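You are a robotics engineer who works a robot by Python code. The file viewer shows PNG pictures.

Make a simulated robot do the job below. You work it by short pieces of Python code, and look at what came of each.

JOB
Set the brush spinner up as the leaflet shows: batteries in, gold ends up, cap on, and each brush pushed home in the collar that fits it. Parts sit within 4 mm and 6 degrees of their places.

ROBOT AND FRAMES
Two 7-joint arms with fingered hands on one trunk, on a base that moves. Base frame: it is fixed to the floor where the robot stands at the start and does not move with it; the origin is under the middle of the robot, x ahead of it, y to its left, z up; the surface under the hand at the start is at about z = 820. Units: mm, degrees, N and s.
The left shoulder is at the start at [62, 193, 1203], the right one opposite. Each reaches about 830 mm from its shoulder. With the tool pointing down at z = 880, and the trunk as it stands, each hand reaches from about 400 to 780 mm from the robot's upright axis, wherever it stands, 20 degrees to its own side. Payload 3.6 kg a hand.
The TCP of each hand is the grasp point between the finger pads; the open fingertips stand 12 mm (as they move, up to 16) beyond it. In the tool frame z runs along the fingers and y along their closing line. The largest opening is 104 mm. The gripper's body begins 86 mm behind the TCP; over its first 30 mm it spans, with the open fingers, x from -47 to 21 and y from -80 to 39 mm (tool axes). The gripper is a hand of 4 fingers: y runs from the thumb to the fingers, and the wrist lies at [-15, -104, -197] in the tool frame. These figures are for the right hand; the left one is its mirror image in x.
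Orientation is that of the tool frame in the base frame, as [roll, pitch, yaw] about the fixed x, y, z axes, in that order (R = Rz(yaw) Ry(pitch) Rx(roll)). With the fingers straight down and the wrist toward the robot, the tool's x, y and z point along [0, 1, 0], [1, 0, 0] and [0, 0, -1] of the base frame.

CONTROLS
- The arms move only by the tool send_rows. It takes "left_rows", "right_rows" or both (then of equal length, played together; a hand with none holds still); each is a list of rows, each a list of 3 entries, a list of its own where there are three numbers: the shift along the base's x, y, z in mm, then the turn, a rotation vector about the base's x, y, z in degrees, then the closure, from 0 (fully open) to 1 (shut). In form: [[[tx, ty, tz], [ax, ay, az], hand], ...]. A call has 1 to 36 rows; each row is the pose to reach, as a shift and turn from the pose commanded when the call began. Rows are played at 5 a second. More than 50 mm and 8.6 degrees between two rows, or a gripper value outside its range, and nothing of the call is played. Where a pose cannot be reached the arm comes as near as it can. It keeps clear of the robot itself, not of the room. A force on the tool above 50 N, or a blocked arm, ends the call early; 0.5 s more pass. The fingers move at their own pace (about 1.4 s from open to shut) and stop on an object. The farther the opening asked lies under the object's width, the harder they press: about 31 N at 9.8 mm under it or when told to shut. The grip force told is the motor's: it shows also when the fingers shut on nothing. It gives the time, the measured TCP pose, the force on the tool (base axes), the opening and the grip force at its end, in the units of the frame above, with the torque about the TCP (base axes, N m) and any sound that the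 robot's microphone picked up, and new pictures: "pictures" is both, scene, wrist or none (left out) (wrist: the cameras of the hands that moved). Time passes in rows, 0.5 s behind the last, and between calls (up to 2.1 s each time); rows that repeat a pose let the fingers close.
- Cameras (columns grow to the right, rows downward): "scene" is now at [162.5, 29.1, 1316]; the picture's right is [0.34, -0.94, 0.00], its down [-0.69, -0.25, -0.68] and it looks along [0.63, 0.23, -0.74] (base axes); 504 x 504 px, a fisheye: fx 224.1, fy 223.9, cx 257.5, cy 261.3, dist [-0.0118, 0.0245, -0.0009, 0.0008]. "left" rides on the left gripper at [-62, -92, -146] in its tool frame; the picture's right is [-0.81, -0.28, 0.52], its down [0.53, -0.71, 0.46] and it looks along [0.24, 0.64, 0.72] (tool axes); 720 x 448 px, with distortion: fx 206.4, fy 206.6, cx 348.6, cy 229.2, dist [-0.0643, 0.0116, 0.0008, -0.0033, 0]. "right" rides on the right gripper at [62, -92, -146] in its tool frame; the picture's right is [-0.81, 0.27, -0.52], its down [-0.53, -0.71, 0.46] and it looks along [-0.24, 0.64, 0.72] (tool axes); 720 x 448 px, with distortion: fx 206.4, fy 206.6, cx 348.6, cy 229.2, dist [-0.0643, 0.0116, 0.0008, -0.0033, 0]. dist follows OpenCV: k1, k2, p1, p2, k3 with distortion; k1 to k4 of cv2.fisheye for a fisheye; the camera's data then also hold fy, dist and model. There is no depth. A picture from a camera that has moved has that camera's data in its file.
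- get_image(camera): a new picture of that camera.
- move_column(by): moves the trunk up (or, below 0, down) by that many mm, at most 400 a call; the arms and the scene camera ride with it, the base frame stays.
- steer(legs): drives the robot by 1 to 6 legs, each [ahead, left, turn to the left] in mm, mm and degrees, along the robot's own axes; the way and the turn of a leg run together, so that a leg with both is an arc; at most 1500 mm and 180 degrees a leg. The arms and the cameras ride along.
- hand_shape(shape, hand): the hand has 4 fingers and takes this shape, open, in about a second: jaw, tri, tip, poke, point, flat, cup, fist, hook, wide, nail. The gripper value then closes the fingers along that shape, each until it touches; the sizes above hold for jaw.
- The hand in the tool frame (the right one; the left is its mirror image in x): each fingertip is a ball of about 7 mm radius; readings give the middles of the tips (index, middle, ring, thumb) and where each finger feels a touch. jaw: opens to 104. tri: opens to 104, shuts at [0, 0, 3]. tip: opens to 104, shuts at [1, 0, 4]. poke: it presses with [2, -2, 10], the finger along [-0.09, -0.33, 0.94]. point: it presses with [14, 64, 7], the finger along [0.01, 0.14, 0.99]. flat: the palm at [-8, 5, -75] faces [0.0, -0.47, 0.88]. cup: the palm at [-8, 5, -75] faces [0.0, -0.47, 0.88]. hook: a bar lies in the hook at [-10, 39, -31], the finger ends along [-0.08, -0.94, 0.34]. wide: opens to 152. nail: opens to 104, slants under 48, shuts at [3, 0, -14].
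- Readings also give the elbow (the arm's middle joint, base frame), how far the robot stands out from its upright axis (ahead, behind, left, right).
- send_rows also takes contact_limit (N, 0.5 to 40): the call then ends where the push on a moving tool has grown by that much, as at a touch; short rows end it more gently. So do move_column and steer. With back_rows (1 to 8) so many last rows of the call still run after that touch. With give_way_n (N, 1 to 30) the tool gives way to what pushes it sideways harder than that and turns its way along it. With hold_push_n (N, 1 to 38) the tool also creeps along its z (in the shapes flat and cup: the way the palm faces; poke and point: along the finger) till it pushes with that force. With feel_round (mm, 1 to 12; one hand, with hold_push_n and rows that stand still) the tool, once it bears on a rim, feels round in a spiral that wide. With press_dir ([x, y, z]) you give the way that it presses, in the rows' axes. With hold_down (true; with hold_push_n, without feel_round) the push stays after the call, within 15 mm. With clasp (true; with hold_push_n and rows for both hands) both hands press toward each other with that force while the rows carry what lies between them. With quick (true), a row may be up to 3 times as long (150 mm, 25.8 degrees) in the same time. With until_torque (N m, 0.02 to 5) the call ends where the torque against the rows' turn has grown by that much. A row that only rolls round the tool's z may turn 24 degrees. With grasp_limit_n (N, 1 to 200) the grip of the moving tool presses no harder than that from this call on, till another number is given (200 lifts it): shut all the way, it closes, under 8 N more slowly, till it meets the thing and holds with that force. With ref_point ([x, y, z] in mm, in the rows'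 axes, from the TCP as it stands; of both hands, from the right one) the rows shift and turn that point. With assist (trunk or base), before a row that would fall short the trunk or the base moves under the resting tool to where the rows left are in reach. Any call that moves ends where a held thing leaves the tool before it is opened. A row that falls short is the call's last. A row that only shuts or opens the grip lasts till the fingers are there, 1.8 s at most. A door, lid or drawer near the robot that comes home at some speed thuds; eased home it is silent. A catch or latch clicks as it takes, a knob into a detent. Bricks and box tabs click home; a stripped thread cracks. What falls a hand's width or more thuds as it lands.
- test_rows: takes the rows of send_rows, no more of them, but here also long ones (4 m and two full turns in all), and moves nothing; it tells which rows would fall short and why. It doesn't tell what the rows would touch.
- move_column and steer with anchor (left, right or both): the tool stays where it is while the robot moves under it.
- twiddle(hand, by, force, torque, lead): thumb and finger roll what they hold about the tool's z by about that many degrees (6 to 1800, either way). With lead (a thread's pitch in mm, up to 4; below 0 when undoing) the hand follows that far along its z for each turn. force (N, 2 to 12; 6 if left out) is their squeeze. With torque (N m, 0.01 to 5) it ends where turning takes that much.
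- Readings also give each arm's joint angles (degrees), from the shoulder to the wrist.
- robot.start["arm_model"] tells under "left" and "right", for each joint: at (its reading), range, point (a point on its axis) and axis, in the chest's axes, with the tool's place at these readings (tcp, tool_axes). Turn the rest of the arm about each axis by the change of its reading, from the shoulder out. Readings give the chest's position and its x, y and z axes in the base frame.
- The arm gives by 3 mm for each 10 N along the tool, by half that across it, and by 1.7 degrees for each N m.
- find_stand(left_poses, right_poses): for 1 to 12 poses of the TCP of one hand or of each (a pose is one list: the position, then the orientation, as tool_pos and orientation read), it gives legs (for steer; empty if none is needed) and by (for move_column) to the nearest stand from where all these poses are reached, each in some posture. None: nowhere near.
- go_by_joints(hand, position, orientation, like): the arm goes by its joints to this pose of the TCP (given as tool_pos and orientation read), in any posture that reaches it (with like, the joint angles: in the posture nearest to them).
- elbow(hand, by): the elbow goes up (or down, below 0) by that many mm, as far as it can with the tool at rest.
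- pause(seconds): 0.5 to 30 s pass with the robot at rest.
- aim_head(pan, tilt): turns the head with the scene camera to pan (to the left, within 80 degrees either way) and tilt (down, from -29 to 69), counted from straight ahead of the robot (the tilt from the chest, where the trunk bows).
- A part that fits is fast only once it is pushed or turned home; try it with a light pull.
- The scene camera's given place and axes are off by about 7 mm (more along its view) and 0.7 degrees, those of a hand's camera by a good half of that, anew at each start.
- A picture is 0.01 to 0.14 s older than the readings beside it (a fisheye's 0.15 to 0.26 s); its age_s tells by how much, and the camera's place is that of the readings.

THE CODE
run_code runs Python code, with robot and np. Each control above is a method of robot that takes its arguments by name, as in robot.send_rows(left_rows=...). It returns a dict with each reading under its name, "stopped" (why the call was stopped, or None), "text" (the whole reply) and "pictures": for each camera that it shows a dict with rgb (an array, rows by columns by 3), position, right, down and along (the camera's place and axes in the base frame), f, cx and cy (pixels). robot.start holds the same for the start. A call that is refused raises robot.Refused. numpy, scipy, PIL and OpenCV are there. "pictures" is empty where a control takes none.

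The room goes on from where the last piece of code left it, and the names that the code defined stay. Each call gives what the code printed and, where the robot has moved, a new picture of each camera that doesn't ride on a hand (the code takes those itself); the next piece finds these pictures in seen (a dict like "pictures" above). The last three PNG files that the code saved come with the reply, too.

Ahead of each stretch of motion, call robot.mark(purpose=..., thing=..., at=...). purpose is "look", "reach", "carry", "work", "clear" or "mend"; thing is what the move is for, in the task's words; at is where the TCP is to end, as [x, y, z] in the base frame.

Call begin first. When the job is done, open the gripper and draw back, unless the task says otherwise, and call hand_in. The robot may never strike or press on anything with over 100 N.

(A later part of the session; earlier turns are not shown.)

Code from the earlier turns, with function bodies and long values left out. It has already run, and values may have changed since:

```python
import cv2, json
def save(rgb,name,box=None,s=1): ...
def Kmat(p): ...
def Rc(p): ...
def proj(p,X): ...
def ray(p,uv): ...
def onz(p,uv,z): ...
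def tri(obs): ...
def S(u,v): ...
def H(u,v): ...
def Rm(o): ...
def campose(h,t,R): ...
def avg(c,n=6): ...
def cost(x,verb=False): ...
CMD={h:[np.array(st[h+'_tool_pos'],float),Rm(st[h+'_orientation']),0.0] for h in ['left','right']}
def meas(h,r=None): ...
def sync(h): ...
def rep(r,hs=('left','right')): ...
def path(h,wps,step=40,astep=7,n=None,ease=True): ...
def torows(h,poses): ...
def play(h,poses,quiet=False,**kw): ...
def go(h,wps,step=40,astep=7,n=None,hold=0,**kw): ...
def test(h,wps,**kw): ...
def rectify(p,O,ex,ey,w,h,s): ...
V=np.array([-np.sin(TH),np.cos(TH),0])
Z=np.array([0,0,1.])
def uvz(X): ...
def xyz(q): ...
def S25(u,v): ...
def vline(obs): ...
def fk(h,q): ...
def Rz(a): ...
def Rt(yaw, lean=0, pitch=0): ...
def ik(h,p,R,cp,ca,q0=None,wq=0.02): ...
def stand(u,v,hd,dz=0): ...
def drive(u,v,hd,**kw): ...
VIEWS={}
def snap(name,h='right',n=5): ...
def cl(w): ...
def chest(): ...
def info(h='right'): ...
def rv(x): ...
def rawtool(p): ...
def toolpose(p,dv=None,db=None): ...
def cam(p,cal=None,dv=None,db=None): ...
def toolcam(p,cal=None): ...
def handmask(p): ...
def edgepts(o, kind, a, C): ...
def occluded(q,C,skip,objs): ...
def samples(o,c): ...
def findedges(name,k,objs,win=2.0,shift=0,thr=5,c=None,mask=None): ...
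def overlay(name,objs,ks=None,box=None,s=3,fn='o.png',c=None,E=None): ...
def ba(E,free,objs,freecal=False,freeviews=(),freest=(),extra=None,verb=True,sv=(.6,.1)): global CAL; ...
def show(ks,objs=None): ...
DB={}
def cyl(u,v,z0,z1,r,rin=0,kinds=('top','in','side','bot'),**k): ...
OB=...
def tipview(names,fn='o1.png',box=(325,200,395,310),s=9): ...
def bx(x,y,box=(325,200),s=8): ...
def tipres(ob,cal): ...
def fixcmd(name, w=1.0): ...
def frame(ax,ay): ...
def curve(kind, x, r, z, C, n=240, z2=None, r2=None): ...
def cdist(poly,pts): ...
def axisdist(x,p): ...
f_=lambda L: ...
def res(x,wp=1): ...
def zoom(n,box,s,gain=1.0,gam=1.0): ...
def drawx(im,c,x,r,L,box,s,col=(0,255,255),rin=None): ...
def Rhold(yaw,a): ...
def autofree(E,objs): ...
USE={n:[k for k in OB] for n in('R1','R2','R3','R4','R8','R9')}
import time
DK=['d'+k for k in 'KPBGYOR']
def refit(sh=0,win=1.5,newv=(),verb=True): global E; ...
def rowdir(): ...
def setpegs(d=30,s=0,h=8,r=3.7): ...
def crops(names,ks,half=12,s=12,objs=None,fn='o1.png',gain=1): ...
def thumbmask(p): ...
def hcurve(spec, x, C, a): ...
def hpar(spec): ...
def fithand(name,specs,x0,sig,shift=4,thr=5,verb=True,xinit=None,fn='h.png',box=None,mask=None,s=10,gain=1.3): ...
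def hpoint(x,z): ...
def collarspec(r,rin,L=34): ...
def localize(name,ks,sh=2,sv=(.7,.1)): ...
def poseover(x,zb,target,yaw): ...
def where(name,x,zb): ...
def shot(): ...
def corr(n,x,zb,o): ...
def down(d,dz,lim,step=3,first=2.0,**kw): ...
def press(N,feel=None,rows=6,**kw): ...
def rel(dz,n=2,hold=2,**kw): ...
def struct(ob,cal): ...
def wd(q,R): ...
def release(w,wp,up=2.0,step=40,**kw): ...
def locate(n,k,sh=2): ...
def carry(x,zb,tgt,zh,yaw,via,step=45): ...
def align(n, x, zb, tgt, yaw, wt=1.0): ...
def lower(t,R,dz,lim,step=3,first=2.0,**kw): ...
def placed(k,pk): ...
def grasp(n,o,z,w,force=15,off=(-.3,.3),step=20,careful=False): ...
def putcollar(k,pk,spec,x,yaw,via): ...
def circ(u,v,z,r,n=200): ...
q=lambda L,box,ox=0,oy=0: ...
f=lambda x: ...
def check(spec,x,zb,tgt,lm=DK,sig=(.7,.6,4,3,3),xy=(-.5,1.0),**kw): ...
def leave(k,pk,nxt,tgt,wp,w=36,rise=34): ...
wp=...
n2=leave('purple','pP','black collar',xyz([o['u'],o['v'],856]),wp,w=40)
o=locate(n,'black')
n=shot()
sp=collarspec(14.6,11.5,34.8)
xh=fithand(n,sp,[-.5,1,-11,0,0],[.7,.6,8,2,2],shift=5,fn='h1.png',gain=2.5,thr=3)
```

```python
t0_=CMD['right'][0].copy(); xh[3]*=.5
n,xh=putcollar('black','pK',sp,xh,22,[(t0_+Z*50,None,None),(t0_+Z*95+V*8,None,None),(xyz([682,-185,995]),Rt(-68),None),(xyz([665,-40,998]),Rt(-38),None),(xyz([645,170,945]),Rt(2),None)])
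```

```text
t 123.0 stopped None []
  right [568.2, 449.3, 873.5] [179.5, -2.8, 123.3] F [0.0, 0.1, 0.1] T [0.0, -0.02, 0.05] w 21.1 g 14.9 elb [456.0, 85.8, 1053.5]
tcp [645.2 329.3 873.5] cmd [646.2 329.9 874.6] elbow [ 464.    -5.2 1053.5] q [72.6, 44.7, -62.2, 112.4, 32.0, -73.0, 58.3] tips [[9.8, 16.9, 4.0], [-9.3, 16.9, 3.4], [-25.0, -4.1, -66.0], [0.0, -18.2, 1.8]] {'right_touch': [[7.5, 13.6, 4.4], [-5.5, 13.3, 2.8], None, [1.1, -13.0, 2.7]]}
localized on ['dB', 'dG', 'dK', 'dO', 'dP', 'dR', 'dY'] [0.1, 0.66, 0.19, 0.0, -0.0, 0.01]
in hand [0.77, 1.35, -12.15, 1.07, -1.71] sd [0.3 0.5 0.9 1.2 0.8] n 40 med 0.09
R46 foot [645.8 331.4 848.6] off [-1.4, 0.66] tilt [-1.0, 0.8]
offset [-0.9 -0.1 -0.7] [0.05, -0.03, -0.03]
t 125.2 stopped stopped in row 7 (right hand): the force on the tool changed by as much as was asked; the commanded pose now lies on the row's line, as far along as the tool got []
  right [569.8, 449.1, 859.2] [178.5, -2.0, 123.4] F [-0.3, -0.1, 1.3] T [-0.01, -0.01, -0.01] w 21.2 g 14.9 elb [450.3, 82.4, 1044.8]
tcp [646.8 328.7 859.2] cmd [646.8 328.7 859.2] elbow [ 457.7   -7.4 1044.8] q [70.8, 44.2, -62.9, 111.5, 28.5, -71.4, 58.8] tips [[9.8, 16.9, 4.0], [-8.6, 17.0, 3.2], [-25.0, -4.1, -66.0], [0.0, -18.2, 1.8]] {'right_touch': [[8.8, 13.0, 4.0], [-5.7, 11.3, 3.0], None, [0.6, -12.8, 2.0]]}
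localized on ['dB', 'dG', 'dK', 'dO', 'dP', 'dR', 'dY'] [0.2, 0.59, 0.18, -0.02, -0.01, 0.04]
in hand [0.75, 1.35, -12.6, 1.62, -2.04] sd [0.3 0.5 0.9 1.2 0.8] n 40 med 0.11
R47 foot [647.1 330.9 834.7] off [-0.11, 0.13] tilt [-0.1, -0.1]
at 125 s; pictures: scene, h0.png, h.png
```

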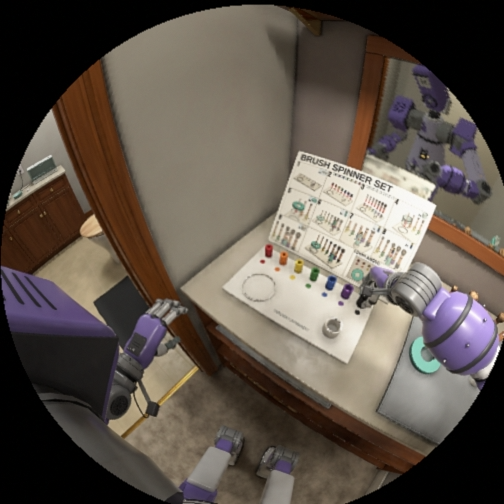

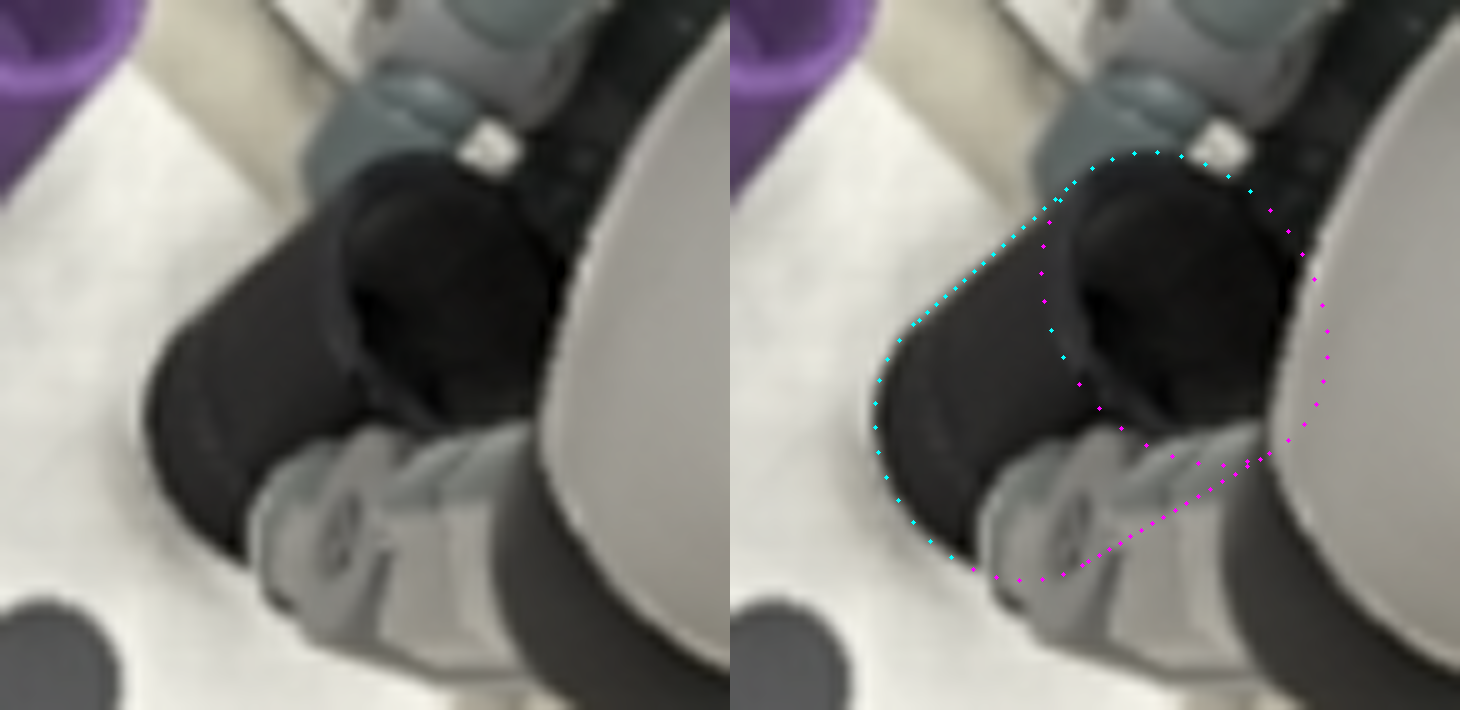

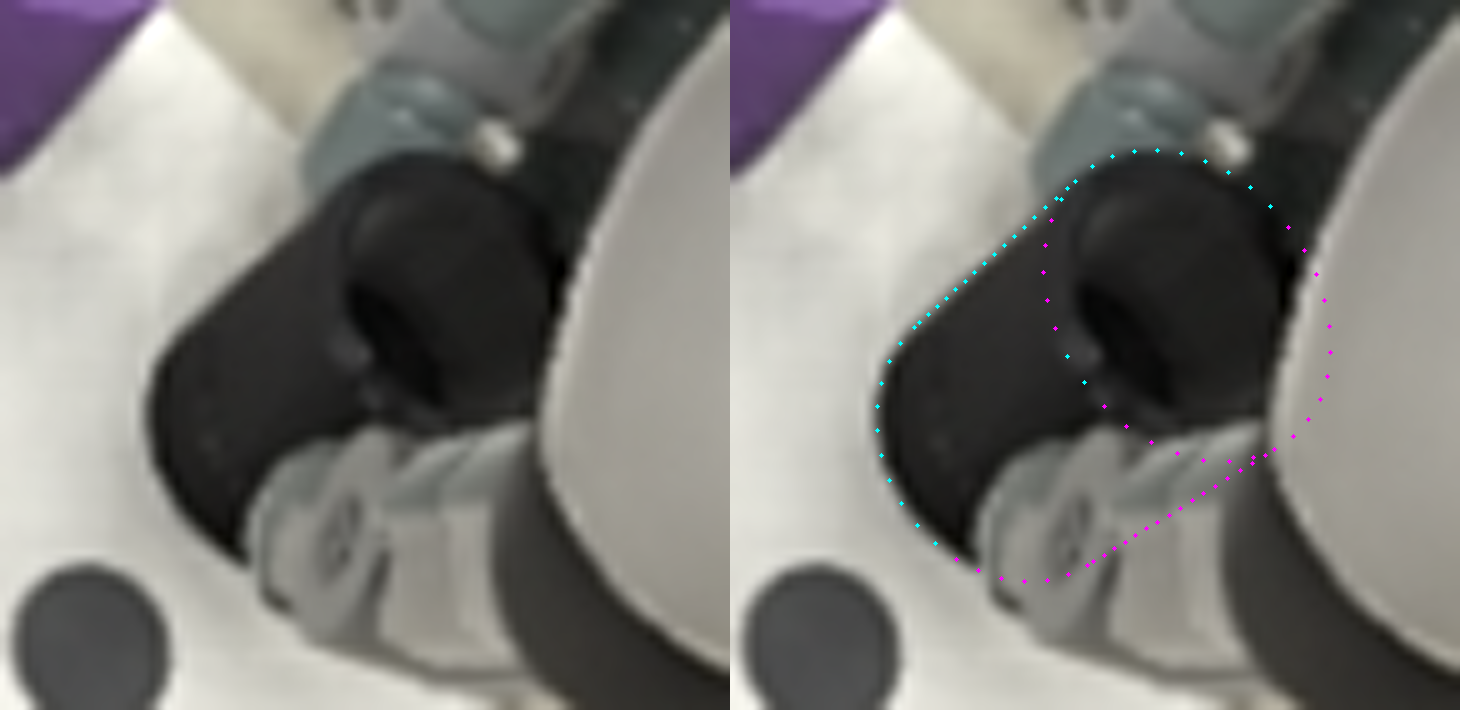

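```python
placed('black','pK')
BK=['b%d'%i for i in range(1,8)]
CNAMES=['red','orange','yellow','green','blue','purple','black']
for n_ in list(USE): USE[n_]=[k for k in USE[n_] if k not in CNAMES and k!='bowl']
def struct(ob,cal):
    D=np.array([[ob[k]['u'],ob[k]['v'],ob[k]['z1']] for k in DK]); d=np.diff(D,axis=0)
    return np.r_[tipres(ob,cal),d[:,2]/.05,(np.hypot(d[:,0],d[:,1])-50)/.08,(ob['b1']['v']-ob['b7']['v']-360)/.7,(D[:,2].mean()-833.6)/.4]
common=['ring','sock','neck','body','cap','bat1','bat2','bowl']+BK+DK
for n_ in ('R18','R23','R29','R34','R39','R44'): USE[n_]=list(common)
for n_ in ('R20','R31','R36','R41','R46'): USE[n_]=DK+['sock']
t_=time.time(); refit(2,1.5,('R18','R23','R29','R34','R39','R44')); refit(); print(time.time()-t_)
for k in DK: OB[k]['z0']=OB[k]['z1']
setpegs(30,0,10,4)
for k,pk in zip(CNAMES,['pR','pO','pY','pG','pB','pP','pK']): placed(k,pk)
show(common+CNAMES); print(DB,{n:VIEWS[n]['dv'].round(1).tolist() for n in USE})
def side(n,o,z0=820,z1=985,w=44,s=5):
    c=cam(VIEWS[n]); P_=xyz([o['u'],o['v'],0]); d=P_-c['position']; d[2]=0; d/=np.linalg.norm(d); e=np.array([d[1],-d[0],0])
    im=rectify(c,P_-e*w/2+Z*z1,e,-Z,w,z1-z0,s).astype(np.uint8).copy()
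    for z in range(int(np.ceil(z0/10)*10),int(z1),10): y=int((z1-z)*s); cv2.line(im,(0,y),(10,y),(0,255,255),1); cv2.putText(im,str(z),(12,y+4),0,.4,(0,255,255),1)
    cv2.line(im,(int(w/2*s),0),(int(w/2*s),15),(255,0,0),1); cv2.line(im,(int(w/2*s),im.shape[0]-15),(int(w/2*s),im.shape[0]),(255,0,0),1)
    return im
save(np.hstack([side(n_,OB[k]) for n_,k in(('R23','b3'),('R45','b6'),('R34','b1'),('R45','b7'),('R34','b4'),('R23','b2'),('R1','b5'))]),'o1.png')
```

```text
n 4158 med|res| 0.13 cal [0.2, -5.64, -3.2, 0.14, -0.06, -0.08]
n 4156 med|res| 0.12 cal [0.22, -5.72, -3.21, 0.13, -0.06, -0.08]
45.95995855331421
ring {'u': 609.9, 'v': 104.5, 'z0': 827.0, 'z1': 843.0, 'r': 50.1, 'rin': 21.8}
sock {'u': 530.2, 'v': 364.6, 'z0': 831.0, 'z1': 861.5, 'r': 22.0, 'rin': 16.3}
neck {'u': 628.3, 'v': -136.5, 'z0': 940.0, 'z1': 953.6, 'r': 13.3, 'rin': 7.6}
body {'u': 628.5, 'v': -136.6, 'z0': 845.0, 'z1': 940.0, 'r': 15.9, 'rin': 0.0}
cap {'u': 621.5, 'v': -82.1, 'z0': 827.0, 'z1': 853.3, 'r': 16.0, 'rin': 0.0}
bat1 {'u': 648.8, 'v': -201.6, 'z0': 840.0, 'z1': 878.3, 'r': 6.7, 'rin': 0.0}
bat2 {'u': 648.6, 'v': -250.8, 'z0': 840.0, 'z1': 879.0, 'r': 6.7, 'rin': 0.0}
bowl {'u': 563.7, 'v': -247.9, 'z0': 829.6, 'z1': 899.6, 'r': 46.0, 'rin': 0.0, 'rb': 38.3}
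b1 {'u': 763.0, 'v': 113.6, 'z0': 852.0, 'z1': 920.0, 'r': 5.1, 'rin': 0.0}
b2 {'u': 762.9, 'v': 53.7, 'z0': 852.0, 'z1': 920.0, 'r': 8.9, 'rin': 0.0}
b3 {'u': 762.9, 'v': -6.4, 'z0': 852.0, 'z1': 920.0, 'r': 3.4, 'rin': 0.0}
b4 {'u': 763.2, 'v': -66.2, 'z0': 852.0, 'z1': 920.0, 'r': 7.8, 'rin': 0.0}
b5 {'u': 763.2, 'v': -126.2, 'z0': 852.0, 'z1': 920.0, 'r': 10.5, 'rin': 0.0}
b6 {'u': 763.4, 'v': -186.0, 'z0': 852.0, 'z1': 920.0, 'r': 4.5, 'rin': 0.0}
b7 {'u': 763.8, 'v': -246.0, 'z0': 852.0, 'z1': 920.0, 'r': 6.6, 'rin': 0.0}
dK {'u': 616.9, 'v': 328.9, 'z0': 833.5, 'z1': 833.5, 'r': 7.7, 'rin': 0.0}
dP {'u': 614.6, 'v': 378.8, 'z0': 833.5, 'z1': 833.5, 'r': 7.7, 'rin': 0.0}
dB {'u': 612.2, 'v': 428.8, 'z0': 833.5, 'z1': 833.5, 'r': 7.7, 'rin': 0.0}
dG {'u': 609.9, 'v': 478.7, 'z0': 833.5, 'z1': 833.5, 'r': 7.8, 'rin': 0.0}
dY {'u': 607.5, 'v': 528.7, 'z0': 833.5, 'z1': 833.5, 'r': 7.8, 'rin': 0.0}
dO {'u': 605.1, 'v': 578.6, 'z0': 833.5, 'z1': 833.5, 'r': 7.8, 'rin': 0.0}
dR {'u': 602.8, 'v': 628.6, 'z0': 833.5, 'z1': 833.5, 'r': 7.7, 'rin': 0.0}
red {'u': 632.7, 'v': 630.0, 'z0': 833.6, 'z1': 867.8, 'r': 10.8, 'rin': 4.2}
orange {'u': 635.1, 'v': 580.1, 'z0': 833.6, 'z1': 867.8, 'r': 10.7, 'rin': 4.8}
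yellow {'u': 637.5, 'v': 530.1, 'z0': 833.6, 'z1': 867.8, 'r': 10.8, 'rin': 5.6}
green {'u': 639.9, 'v': 480.1, 'z0': 833.6, 'z1': 867.8, 'r': 11.1, 'rin': 6.8}
blue {'u': 642.2, 'v': 430.2, 'z0': 833.6, 'z1': 867.8, 'r': 11.7, 'rin': 8.6}
purple {'u': 644.6, 'v': 380.2, 'z0': 833.6, 'z1': 867.8, 'r': 13.1, 'rin': 9.8}
black {'u': 646.9, 'v': 330.3, 'z0': 833.6, 'z1': 867.8, 'r': 14.5, 'rin': 13.0}
{0: array([ 0.6, -1.5,  0. ]), 1: array([-0.1,  0.4, -0.1])} {'R1': [0.0, -0.0, 0.0, -0.0, -0.0, 0.0], 'R2': [-0.0, 0.3, 0.5, 0.0, 0.0, 0.0], 'R3': [-0.3, -0.2, 0.4, -0.0, 0.0, 0.0], 'R4': [0.1, 0.2, 0.0, 0.0, -0.0, -0.1], 'R8': [0.3, -0.3, 0.4, -0.1, 0.0, 0.0], 'R9': [-0.3, -0.1, -0.0, -0.0, 0.0, -0.0], 'R10': [-0.3, -0.3, 0.1, -0.0, 0.0, -0.0], 'R11': [0.3, -0.2, 0.1, 0.0, 0.0, -0.0], 'R13': [-0.2, -0.1, -0.1, -0.0, 0.0, 0.0], 'R18': [0.4, -0.5, -0.8, -0.0, 0.0, 0.0], 'R23': [0.1, 0.7, -0.4, 0.0, -0.0, -0.0], 'R29': [0.2, 0.2, 0.6, -0.1, -0.0, -0.0], 'R34': [-0.2, 0.2, 0.2, 0.1, 0.0, 0.0], 'R39': [0.0, -0.0, -0.6, 0.1, -0.0, 0.0], 'R44': [-0.5, 0.1, -0.2, -0.0, 0.0, 0.0], 'R20': [0.7, -0.1, -0.2, 0.0, -0.0, 0.0], 'R31': [-0.0, 0.2, -0.3, -0.0, -0.0, 0.0], 'R36': [-0.0, 0.3, 0.3, 0.0, -0.0, -0.0], 'R41': [-0.1, -0.7, 0.2, -0.0, -0.0, -0.0], 'R46': [-0.0, 0.4, 0.2, -0.0, 0.0, -0.0]}
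at 125 s; pictures: o1.png
```

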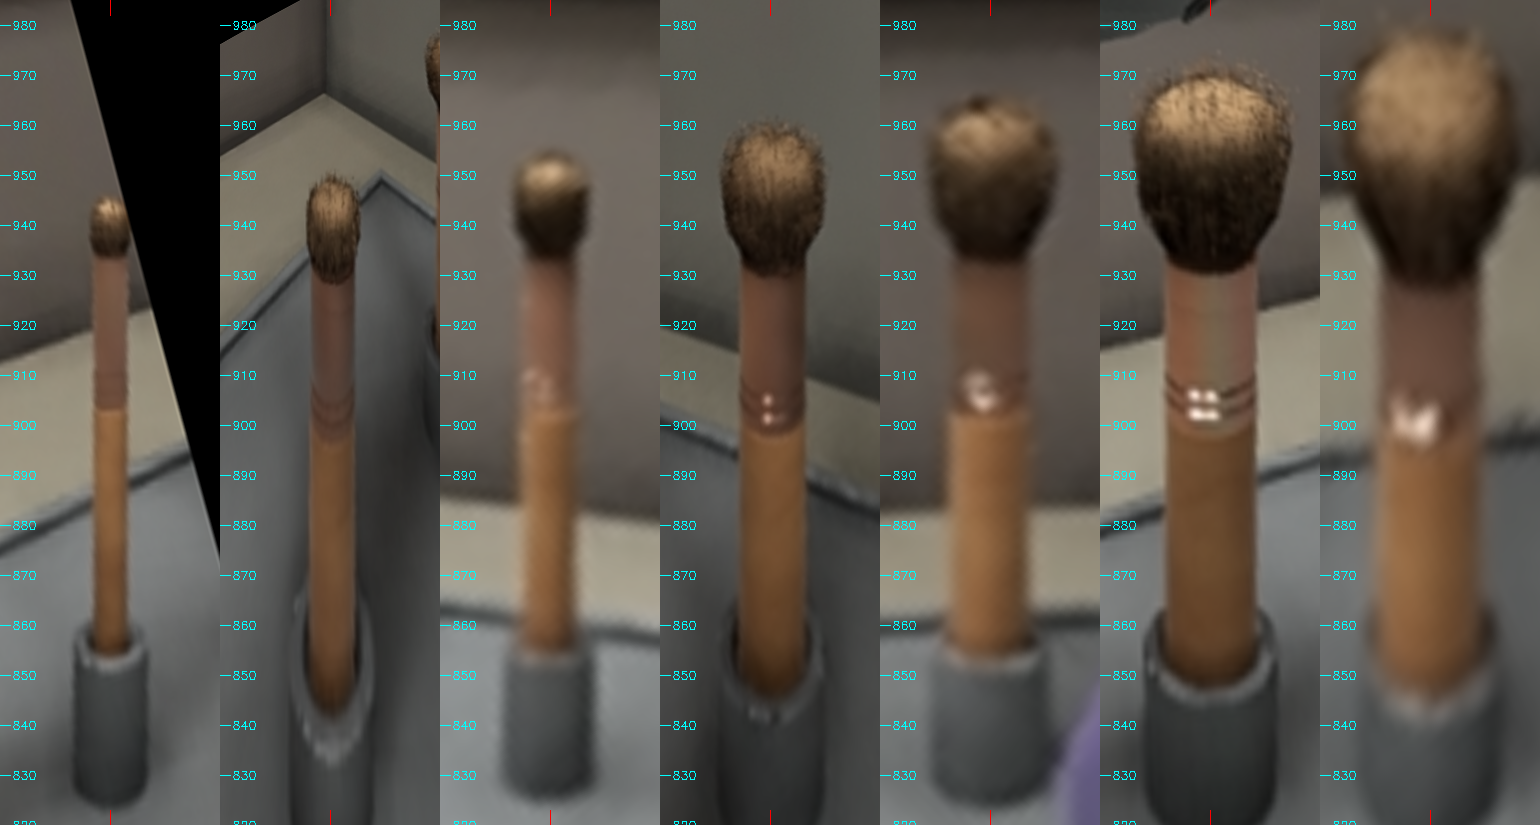

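```python
BR_={'b3':3.3,'b6':4.3,'b1':5.3,'b7':6.5,'b4':7.7,'b2':9.0,'b5':10.5}
HT={'b3':(946,4.3),'b6':(949,5.6),'b1':(954,7.7),'b7':(958,10.3),'b4':(963,13),'b2':(968,15.5),'b5':(972,17.5)}
for k in BK: OB[k].update(r=BR_[k],z0=858,z1=932); OB['h'+k[1]].update(u=OB[k]['u'],v=OB[k]['v'],z0=936,z1=HT[k][0]-3,r=HT[k][1])
localize(n,DK); fixcmd(n); o=OB['b3']
wp=[(xyz([670,200,965]),Rt(12),None),(xyz([725,50,995]),Rt(2),None),(xyz([o['u']-2,o['v']+2,980]),Rt(0),cl(30)),(xyz([o['u'],o['v'],958]),Rt(0),cl(30))]
n2=leave('black','pK','thinnest brush',xyz([o['u'],o['v'],890]),wp,w=42)
Lx=snap('L10','left',6); save(Lx['rgb'],'l.png',(380,50,660,250),5.5)
```

```text
localized on ['dB', 'dG', 'dK', 'dO', 'dP', 'dR', 'dY'] [0.17, 0.34, 0.09, -0.02, -0.01, 0.02]
offset [-0.7  0.6  0.2] [-0.02, 0.03, -0.05]
localized on ['dB', 'dG', 'dK', 'dO', 'dP', 'dR', 'dY'] [0.46, -0.32, 0.01, -0.03, -0.01, 0.02]
offset [-0.9 -1.   1. ] [-0.37, 0.32, -0.01]
t 130.1 stopped None []
  right [750.6, 143.8, 955.2] [179.8, 0.2, 101.0] F [-0.8, 0.4, 0.5] T [0.02, 0.01, -0.02] w 31.6 g 0.1 elb [412.4, -52.5, 1159.0]
tcp [764.2  -6.1 955.2] cmd [762.9  -6.4 958. ] elbow [ 394.1 -132.3 1159. ] q [72.8, 77.2, -48.7, 91.2, 61.3, -58.1, 34.5] tips [[9.4, 22.6, 2.8], [-8.2, 21.9, 3.8], [-25.2, -7.3, -55.4], [0.0, -22.1, 2.7]] {}
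at 130 s; pictures: scene, o1.png, o2.png, l.png
```

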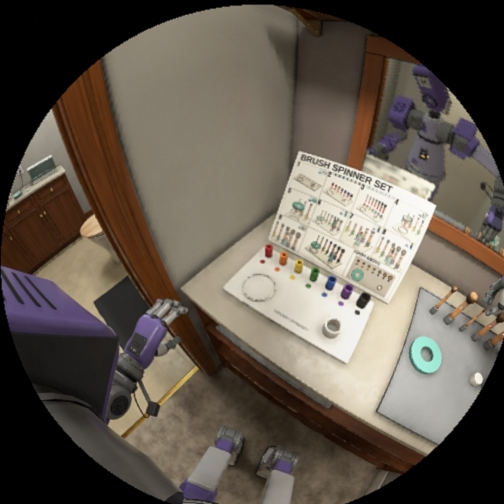

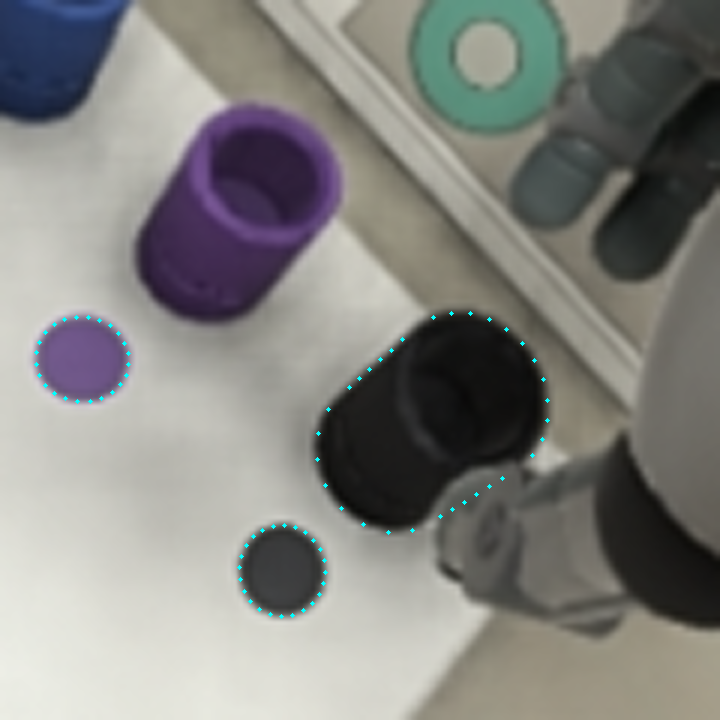

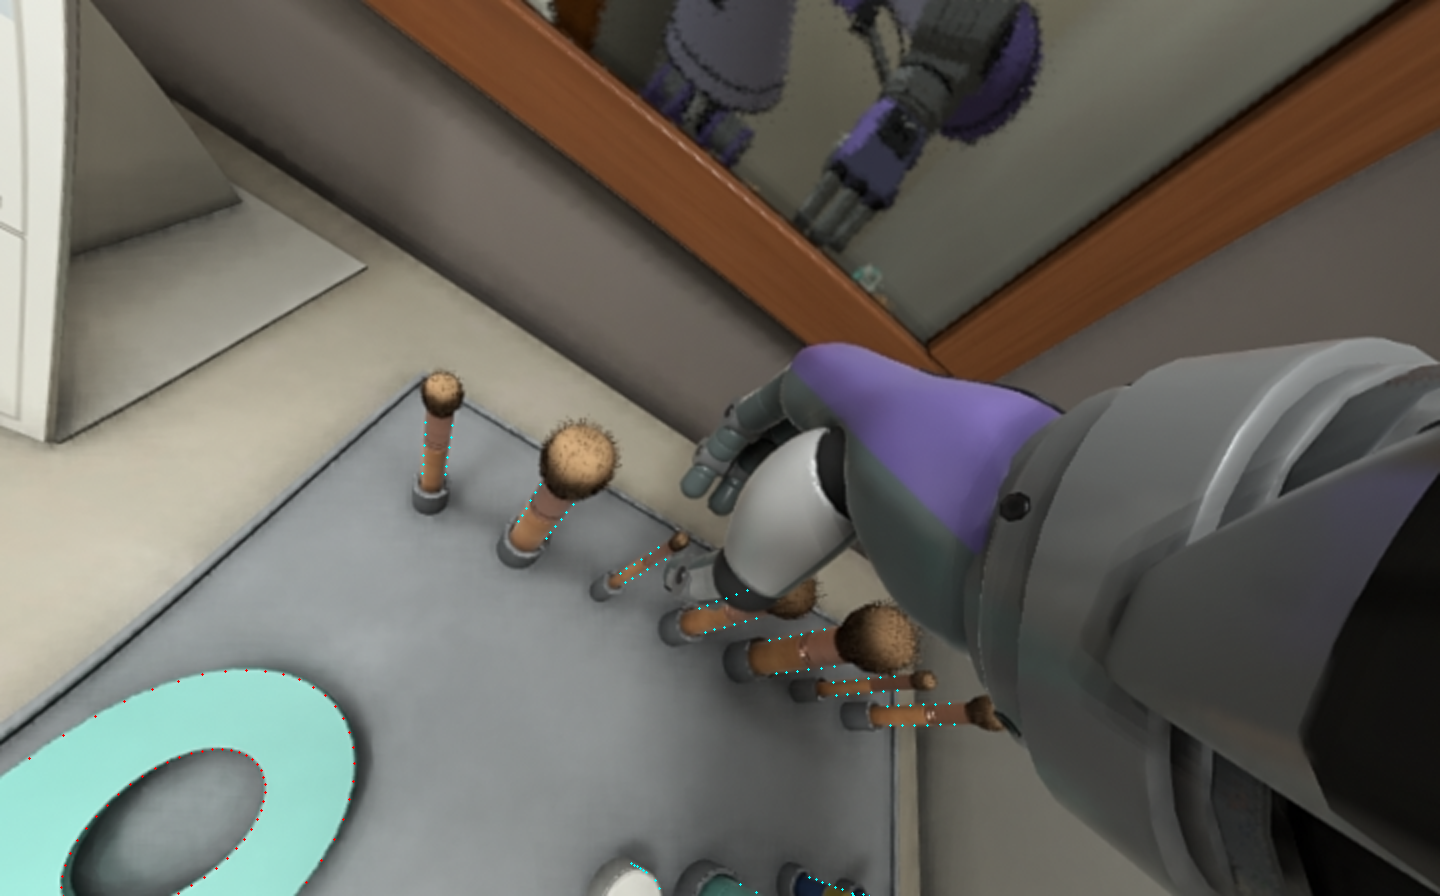

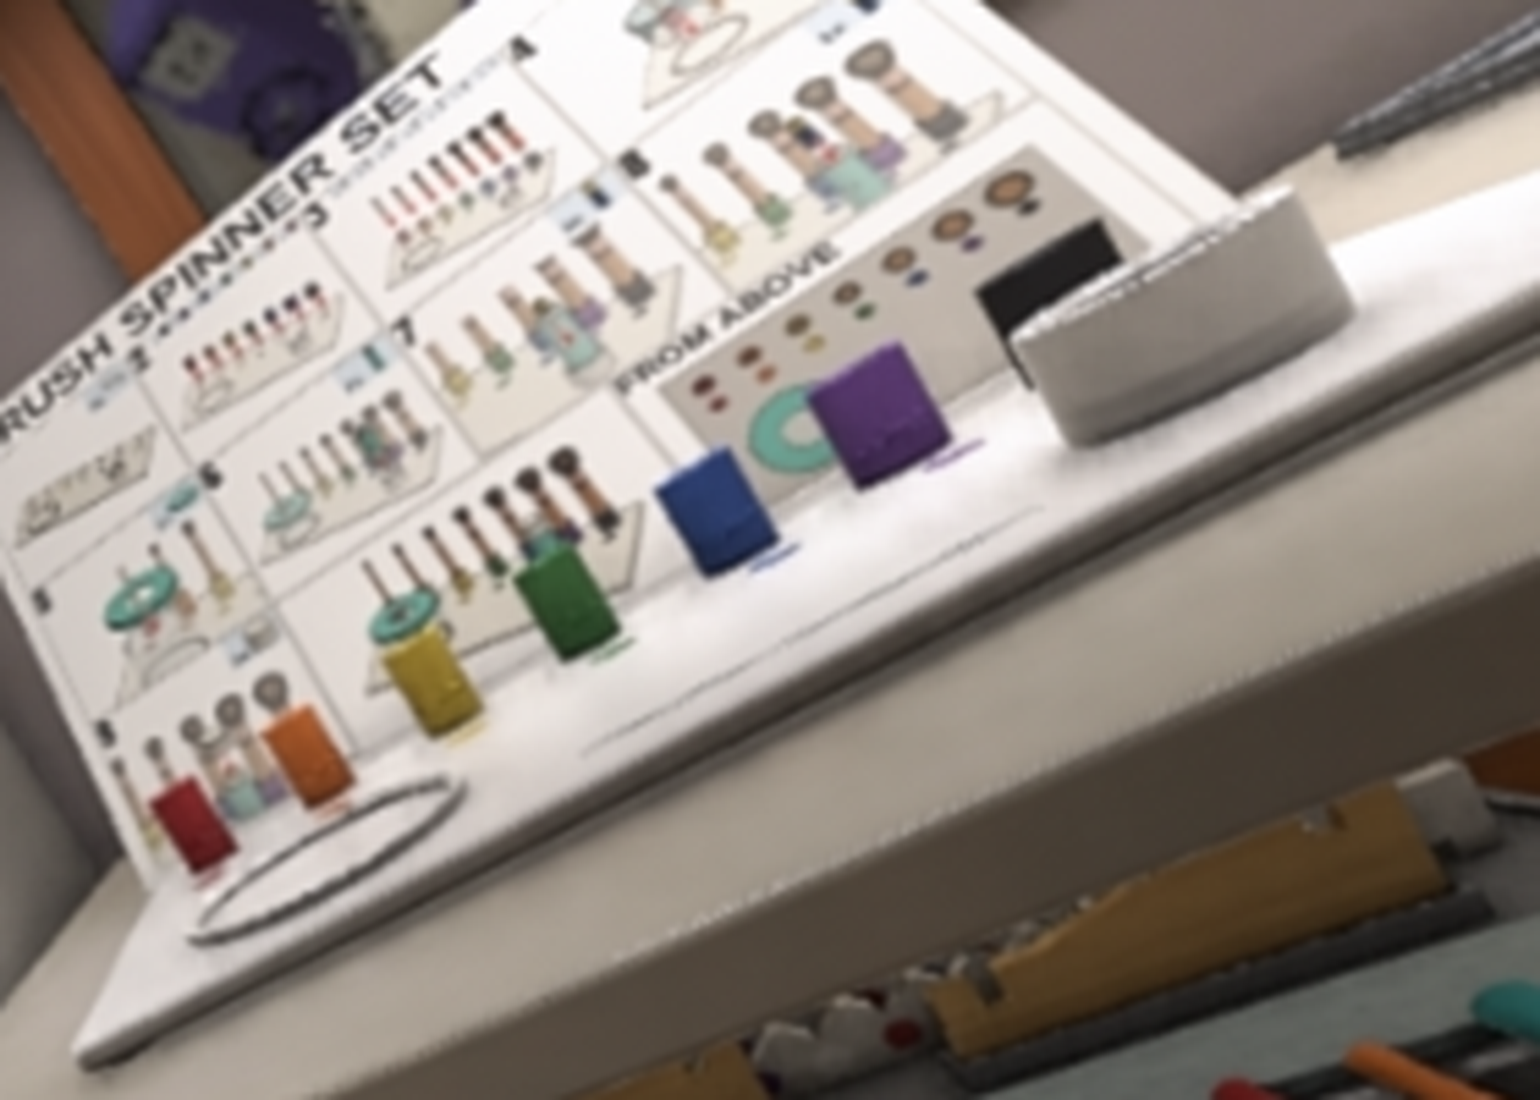

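```python
n=n2; localize(n,['ring','b1','b2','b3','b4','b5','b7']); o=OB['b3']
r=grasp(n,o,891.5,0,force=28,off=(-.3,1.0),step=15)
n=shot(); save(np.hstack([zoom(n,(290,215,400,315),8,1.3,.85),overlay(n,OB,['b3'],(290,215,400,315),8,None)]),'o1.png')
```

```text
localized on ['b1', 'b2', 'b3', 'b4', 'b5', 'b7', 'ring'] [-0.1, -0.27, -0.2, -0.0, 0.03, 0.05]
offset [ 1.1 -0.4 -2.6] [-0.11, -0.16, -0.24]
t 133.3 stopped None []
  right [747.7, 143.2, 890.3] [-179.9, 0.3, 101.1] F [-5.0, -2.8, 0.9] T [-0.01, 0.01, 0.04] w 0.7 g 21.2 elb [413.2, -50.5, 1138.2]
tcp [761.3  -6.1 890.3] cmd [761.9  -6.  891.5] elbow [ 395.3 -130.5 1138.2] q [66.4, 74.8, -50.9, 88.6, 56.5, -50.2, 37.9] tips [[7.7, -0.2, 2.1], [-9.3, 1.5, 0.7], [-24.8, -7.4, -57.1], [-0.1, -4.4, 0.9]] {'right_touch': [[4.0, 1.9, -1.0], [-3.9, 5.4, 0.8], None, [0.5, 0.6, 2.6]]}
at 133 s; pictures: scene, o1.png
```

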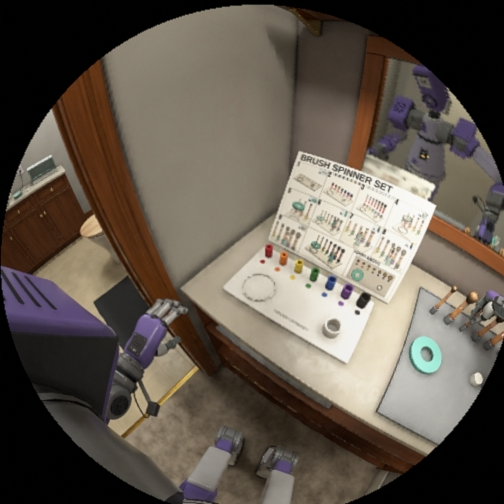

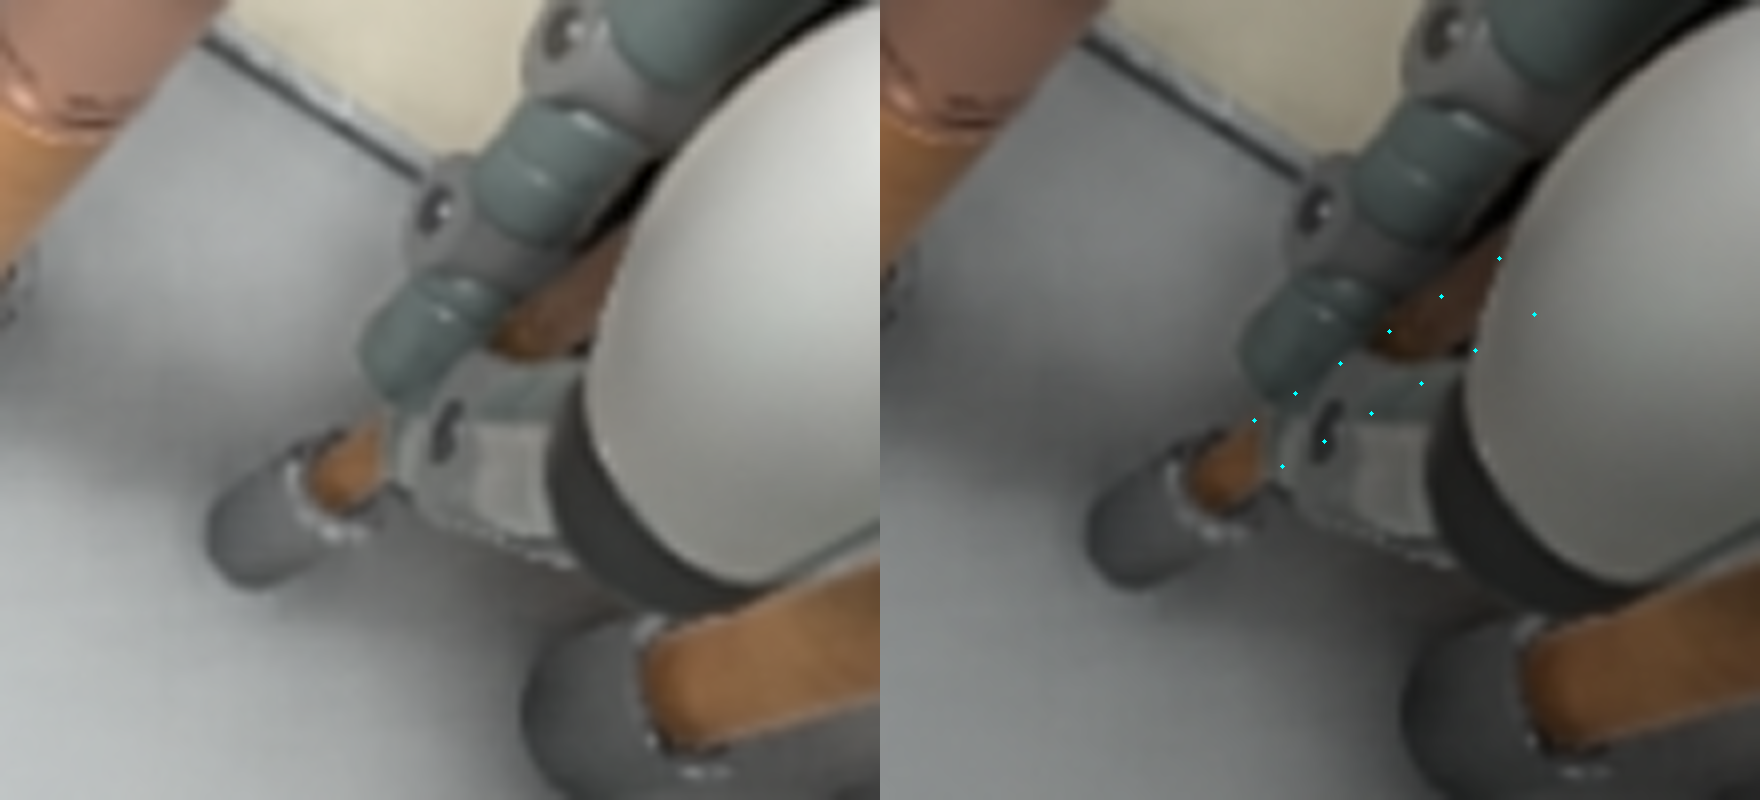

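```python
t0_=CMD['right'][0].copy()
robot.mark(purpose='mend',thing='thinnest brush, grip anew',at=list(t0_+Z*45))
r=release(32,[(t0_+Z*45,None,None)],up=0,step=25)
r=robot.hand_shape(shape='tip',hand='right'); rep(r,('right',)); CMD['right'][2]=0.0; info()
n=shot(); _=overlay(n,OB,['b3','b2','b4'],(250,170,450,350),6,'o1.png')
```

```text
t 136.0 stopped None []
  right [748.2, 144.6, 938.3] [-180.0, 0.3, 101.1] F [0.0, -0.3, 0.0] T [-0.04, 0.03, -0.02] w 31.8 g 0.0 elb [409.0, -53.4, 1152.8]
t 136.9 stopped None []
  right [748.2, 144.5, 938.1] [-180.0, 0.3, 101.1] F [1.0, -0.9, -0.2] T [-0.02, -0.02, 0.02] w 92.8 g 0.2 elb [409.0, -53.4, 1152.8]
tcp [762.   -4.9 938.1] cmd [761.9  -6.  936.5] elbow [ 390.6 -132.5 1152.8] q [70.0, 76.5, -48.2, 91.1, 59.7, -56.4, 35.6] tips [[0.3, 58.4, 1.8], [-9.3, -3.4, -44.7], [-25.7, -6.8, -55.6], [-0.4, -58.6, 1.8]] {}
at 137 s; pictures: scene, o1.png
```

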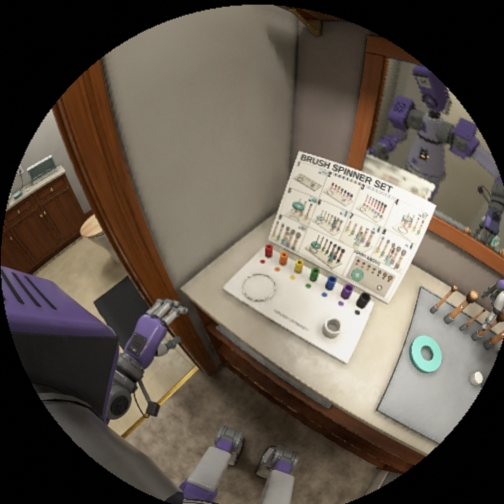

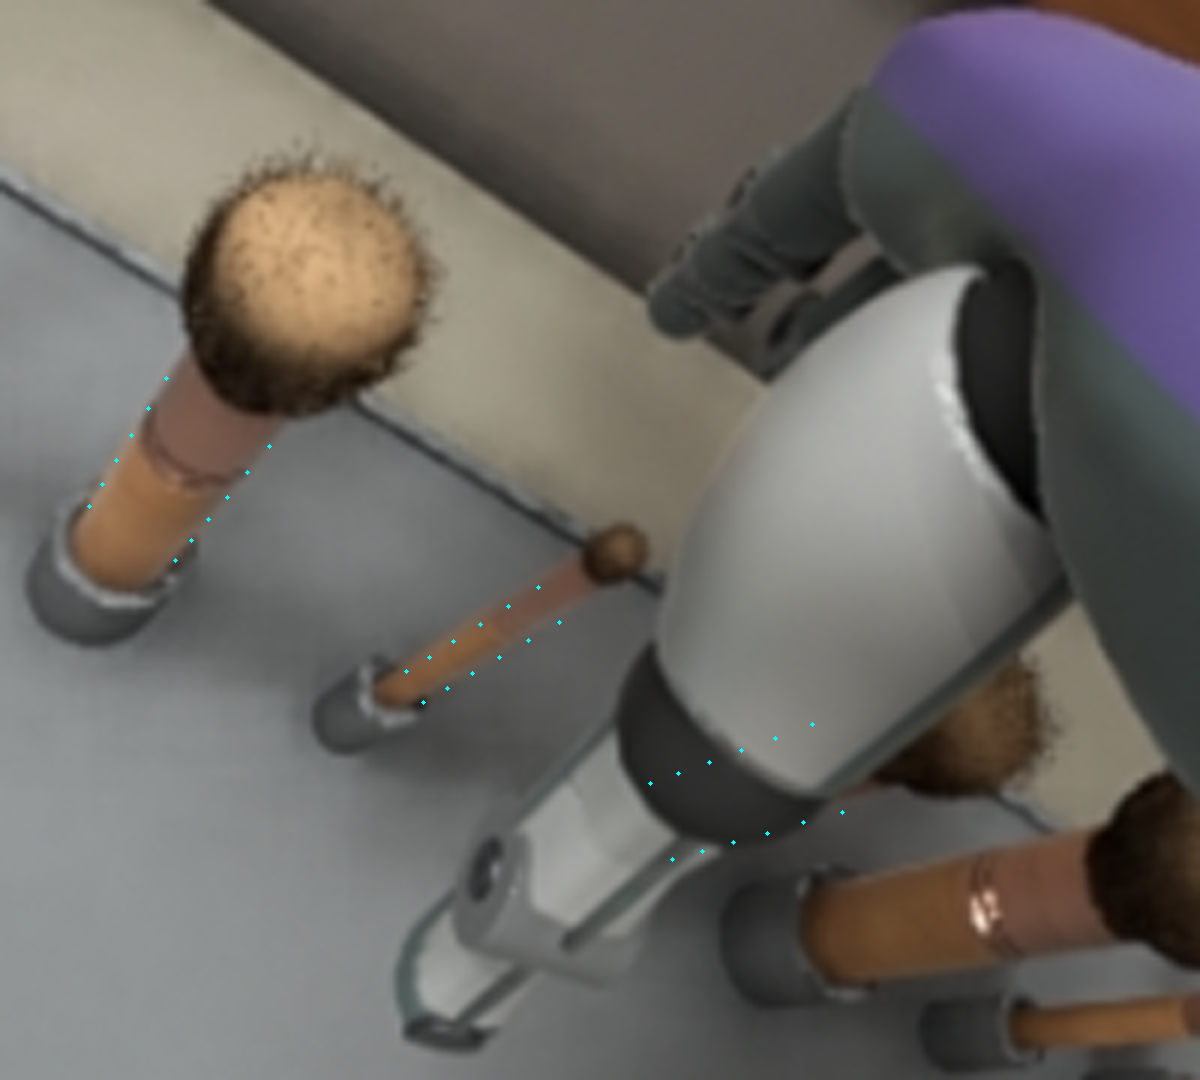

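```python
localize(n,['ring','b1','b2','b5'])
h0=uvz(onz(cam(VIEWS[n2]),H(679,541),942)); h1=uvz(onz(cam(VIEWS[n]),bx(617,552,(250,170),6),942)); print(n2,h0,h1)
dd=(h1-h0)*(911-830)/(942-830); o=dict(u=OB['b3']['u']+dd[0],v=OB['b3']['v']+dd[1]); print(o)
fixcmd(n); R=Rt(0,4); d=R@[0.3,0.3,3]; d[2]=0; t=xyz([o['u'],o['v'],915])-d
robot.mark(purpose='reach',thing='thinnest brush',at=list(t))
ps=path('right',[(t,R,cl(22))],n=6)
r=play('right',ps+[ps[-1]]); info(); n=shot(); a=zoom(n,(290,215,400,315),8,1.3,.85); save(a,'o1.png')
```

```text
localized on ['b1', 'b2', 'b5', 'ring'] [-2.43, -0.44, -0.14, -0.03, 0.03, 0.11]
R49 [761.3  -5.2 942. ] [761.5  -5.5 942. ]
{'u': np.float64(763.0608988165711), 'v': np.float64(-6.586185303044119)}
offset [-1.9  1.4  1.3] [-0.22, 0.18, 0.13]
t 139.4 stopped None []
  right [751.9, 143.0, 914.5] [179.5, -4.0, 101.2] F [0.1, 1.3, -0.7] T [-0.01, 0.06, -0.05] w 22.9 g 0.1 elb [408.2, -54.5, 1143.9]
tcp [765.3  -7.1 914.5] cmd [762.8  -7.1 915. ] elbow [ 389.6 -133.4 1143.9] q [66.6, 76.5, -48.3, 87.7, 63.7, -49.1, 34.0] tips [[1.0, 16.2, 3.7], [-9.7, -3.6, -46.7], [-25.0, -6.5, -54.9], [-0.3, -19.7, 3.0]] {}
at 139 s; pictures: scene, o1.png
```

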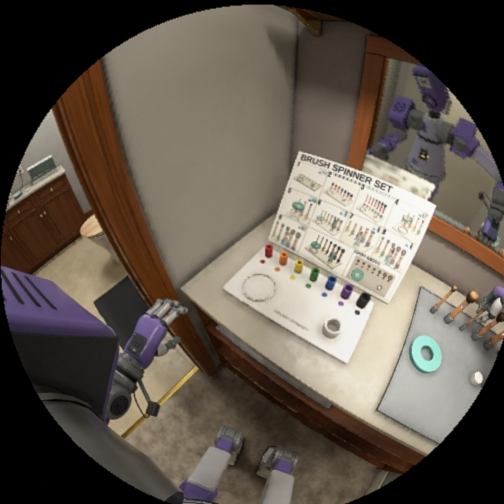

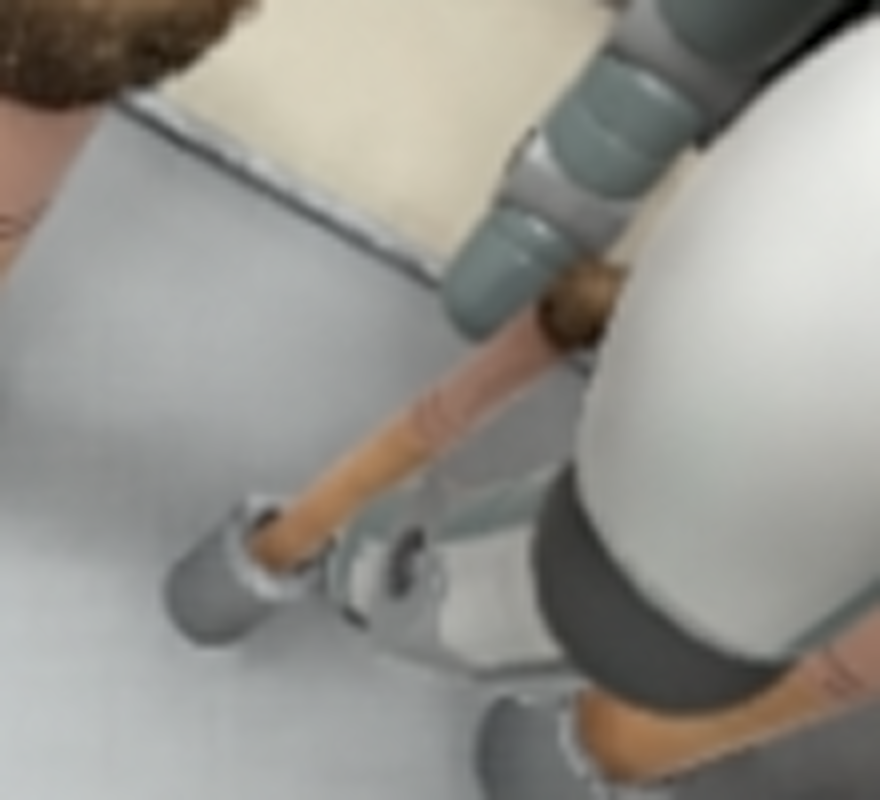

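```python
def intool(n,o,z):
    t,R=toolpose(VIEWS[n]); return R.T@(xyz([o['u'],o['v'],z])-t)
localize(n,['ring','b1','b2','b3','b4','b5'],sv=(1,.12)); q=intool(n,OB['b3'],911.5); print('brush in tool',q)
p0,R,_=CMD['right']; d=R@[q[0]-0.4,q[1]+0.5,0]; d[2]=0; print(d)
r=play('right',[(p0+d,R,cl(22)),(p0+d,R,cl(22)),(p0+d,R,1.0)],grasp_limit_n=24); info()
n=shot(); save(zoom(n,(290,215,400,315),8,1.3,.85),'o1.png')
```

```text
localized on ['b1', 'b2', 'b3', 'b4', 'b5', 'ring'] [-2.49, -0.03, -0.59, -0.04, -0.01, 0.12]
brush in tool [0.  0.  3.2]
[ 0.6 -0.3  0. ]
t 141.6 stopped None []
  right [752.7, 141.8, 915.0] [179.5, -4.0, 101.2] F [0.8, 0.5, 0.9] T [0.03, -0.03, -0.01] w 2.2 g 23.9 elb [408.2, -54.5, 1143.9]
tcp [765.9  -8.4 915. ] cmd [763.3  -7.5 915. ] elbow [ 389.6 -133.4 1143.9] q [66.6, 76.5, -48.3, 87.5, 63.8, -49.1, 33.8] tips [[2.1, 6.4, 4.7], [-9.5, -4.4, -53.1], [-25.3, -7.1, -61.1], [-5.2, -8.7, 1.6]] {'right_touch': [[0.5, 2.5, 3.1], None, None, [-3.0, -4.2, 1.4]]}
at 142 s; pictures: scene, o1.png
```

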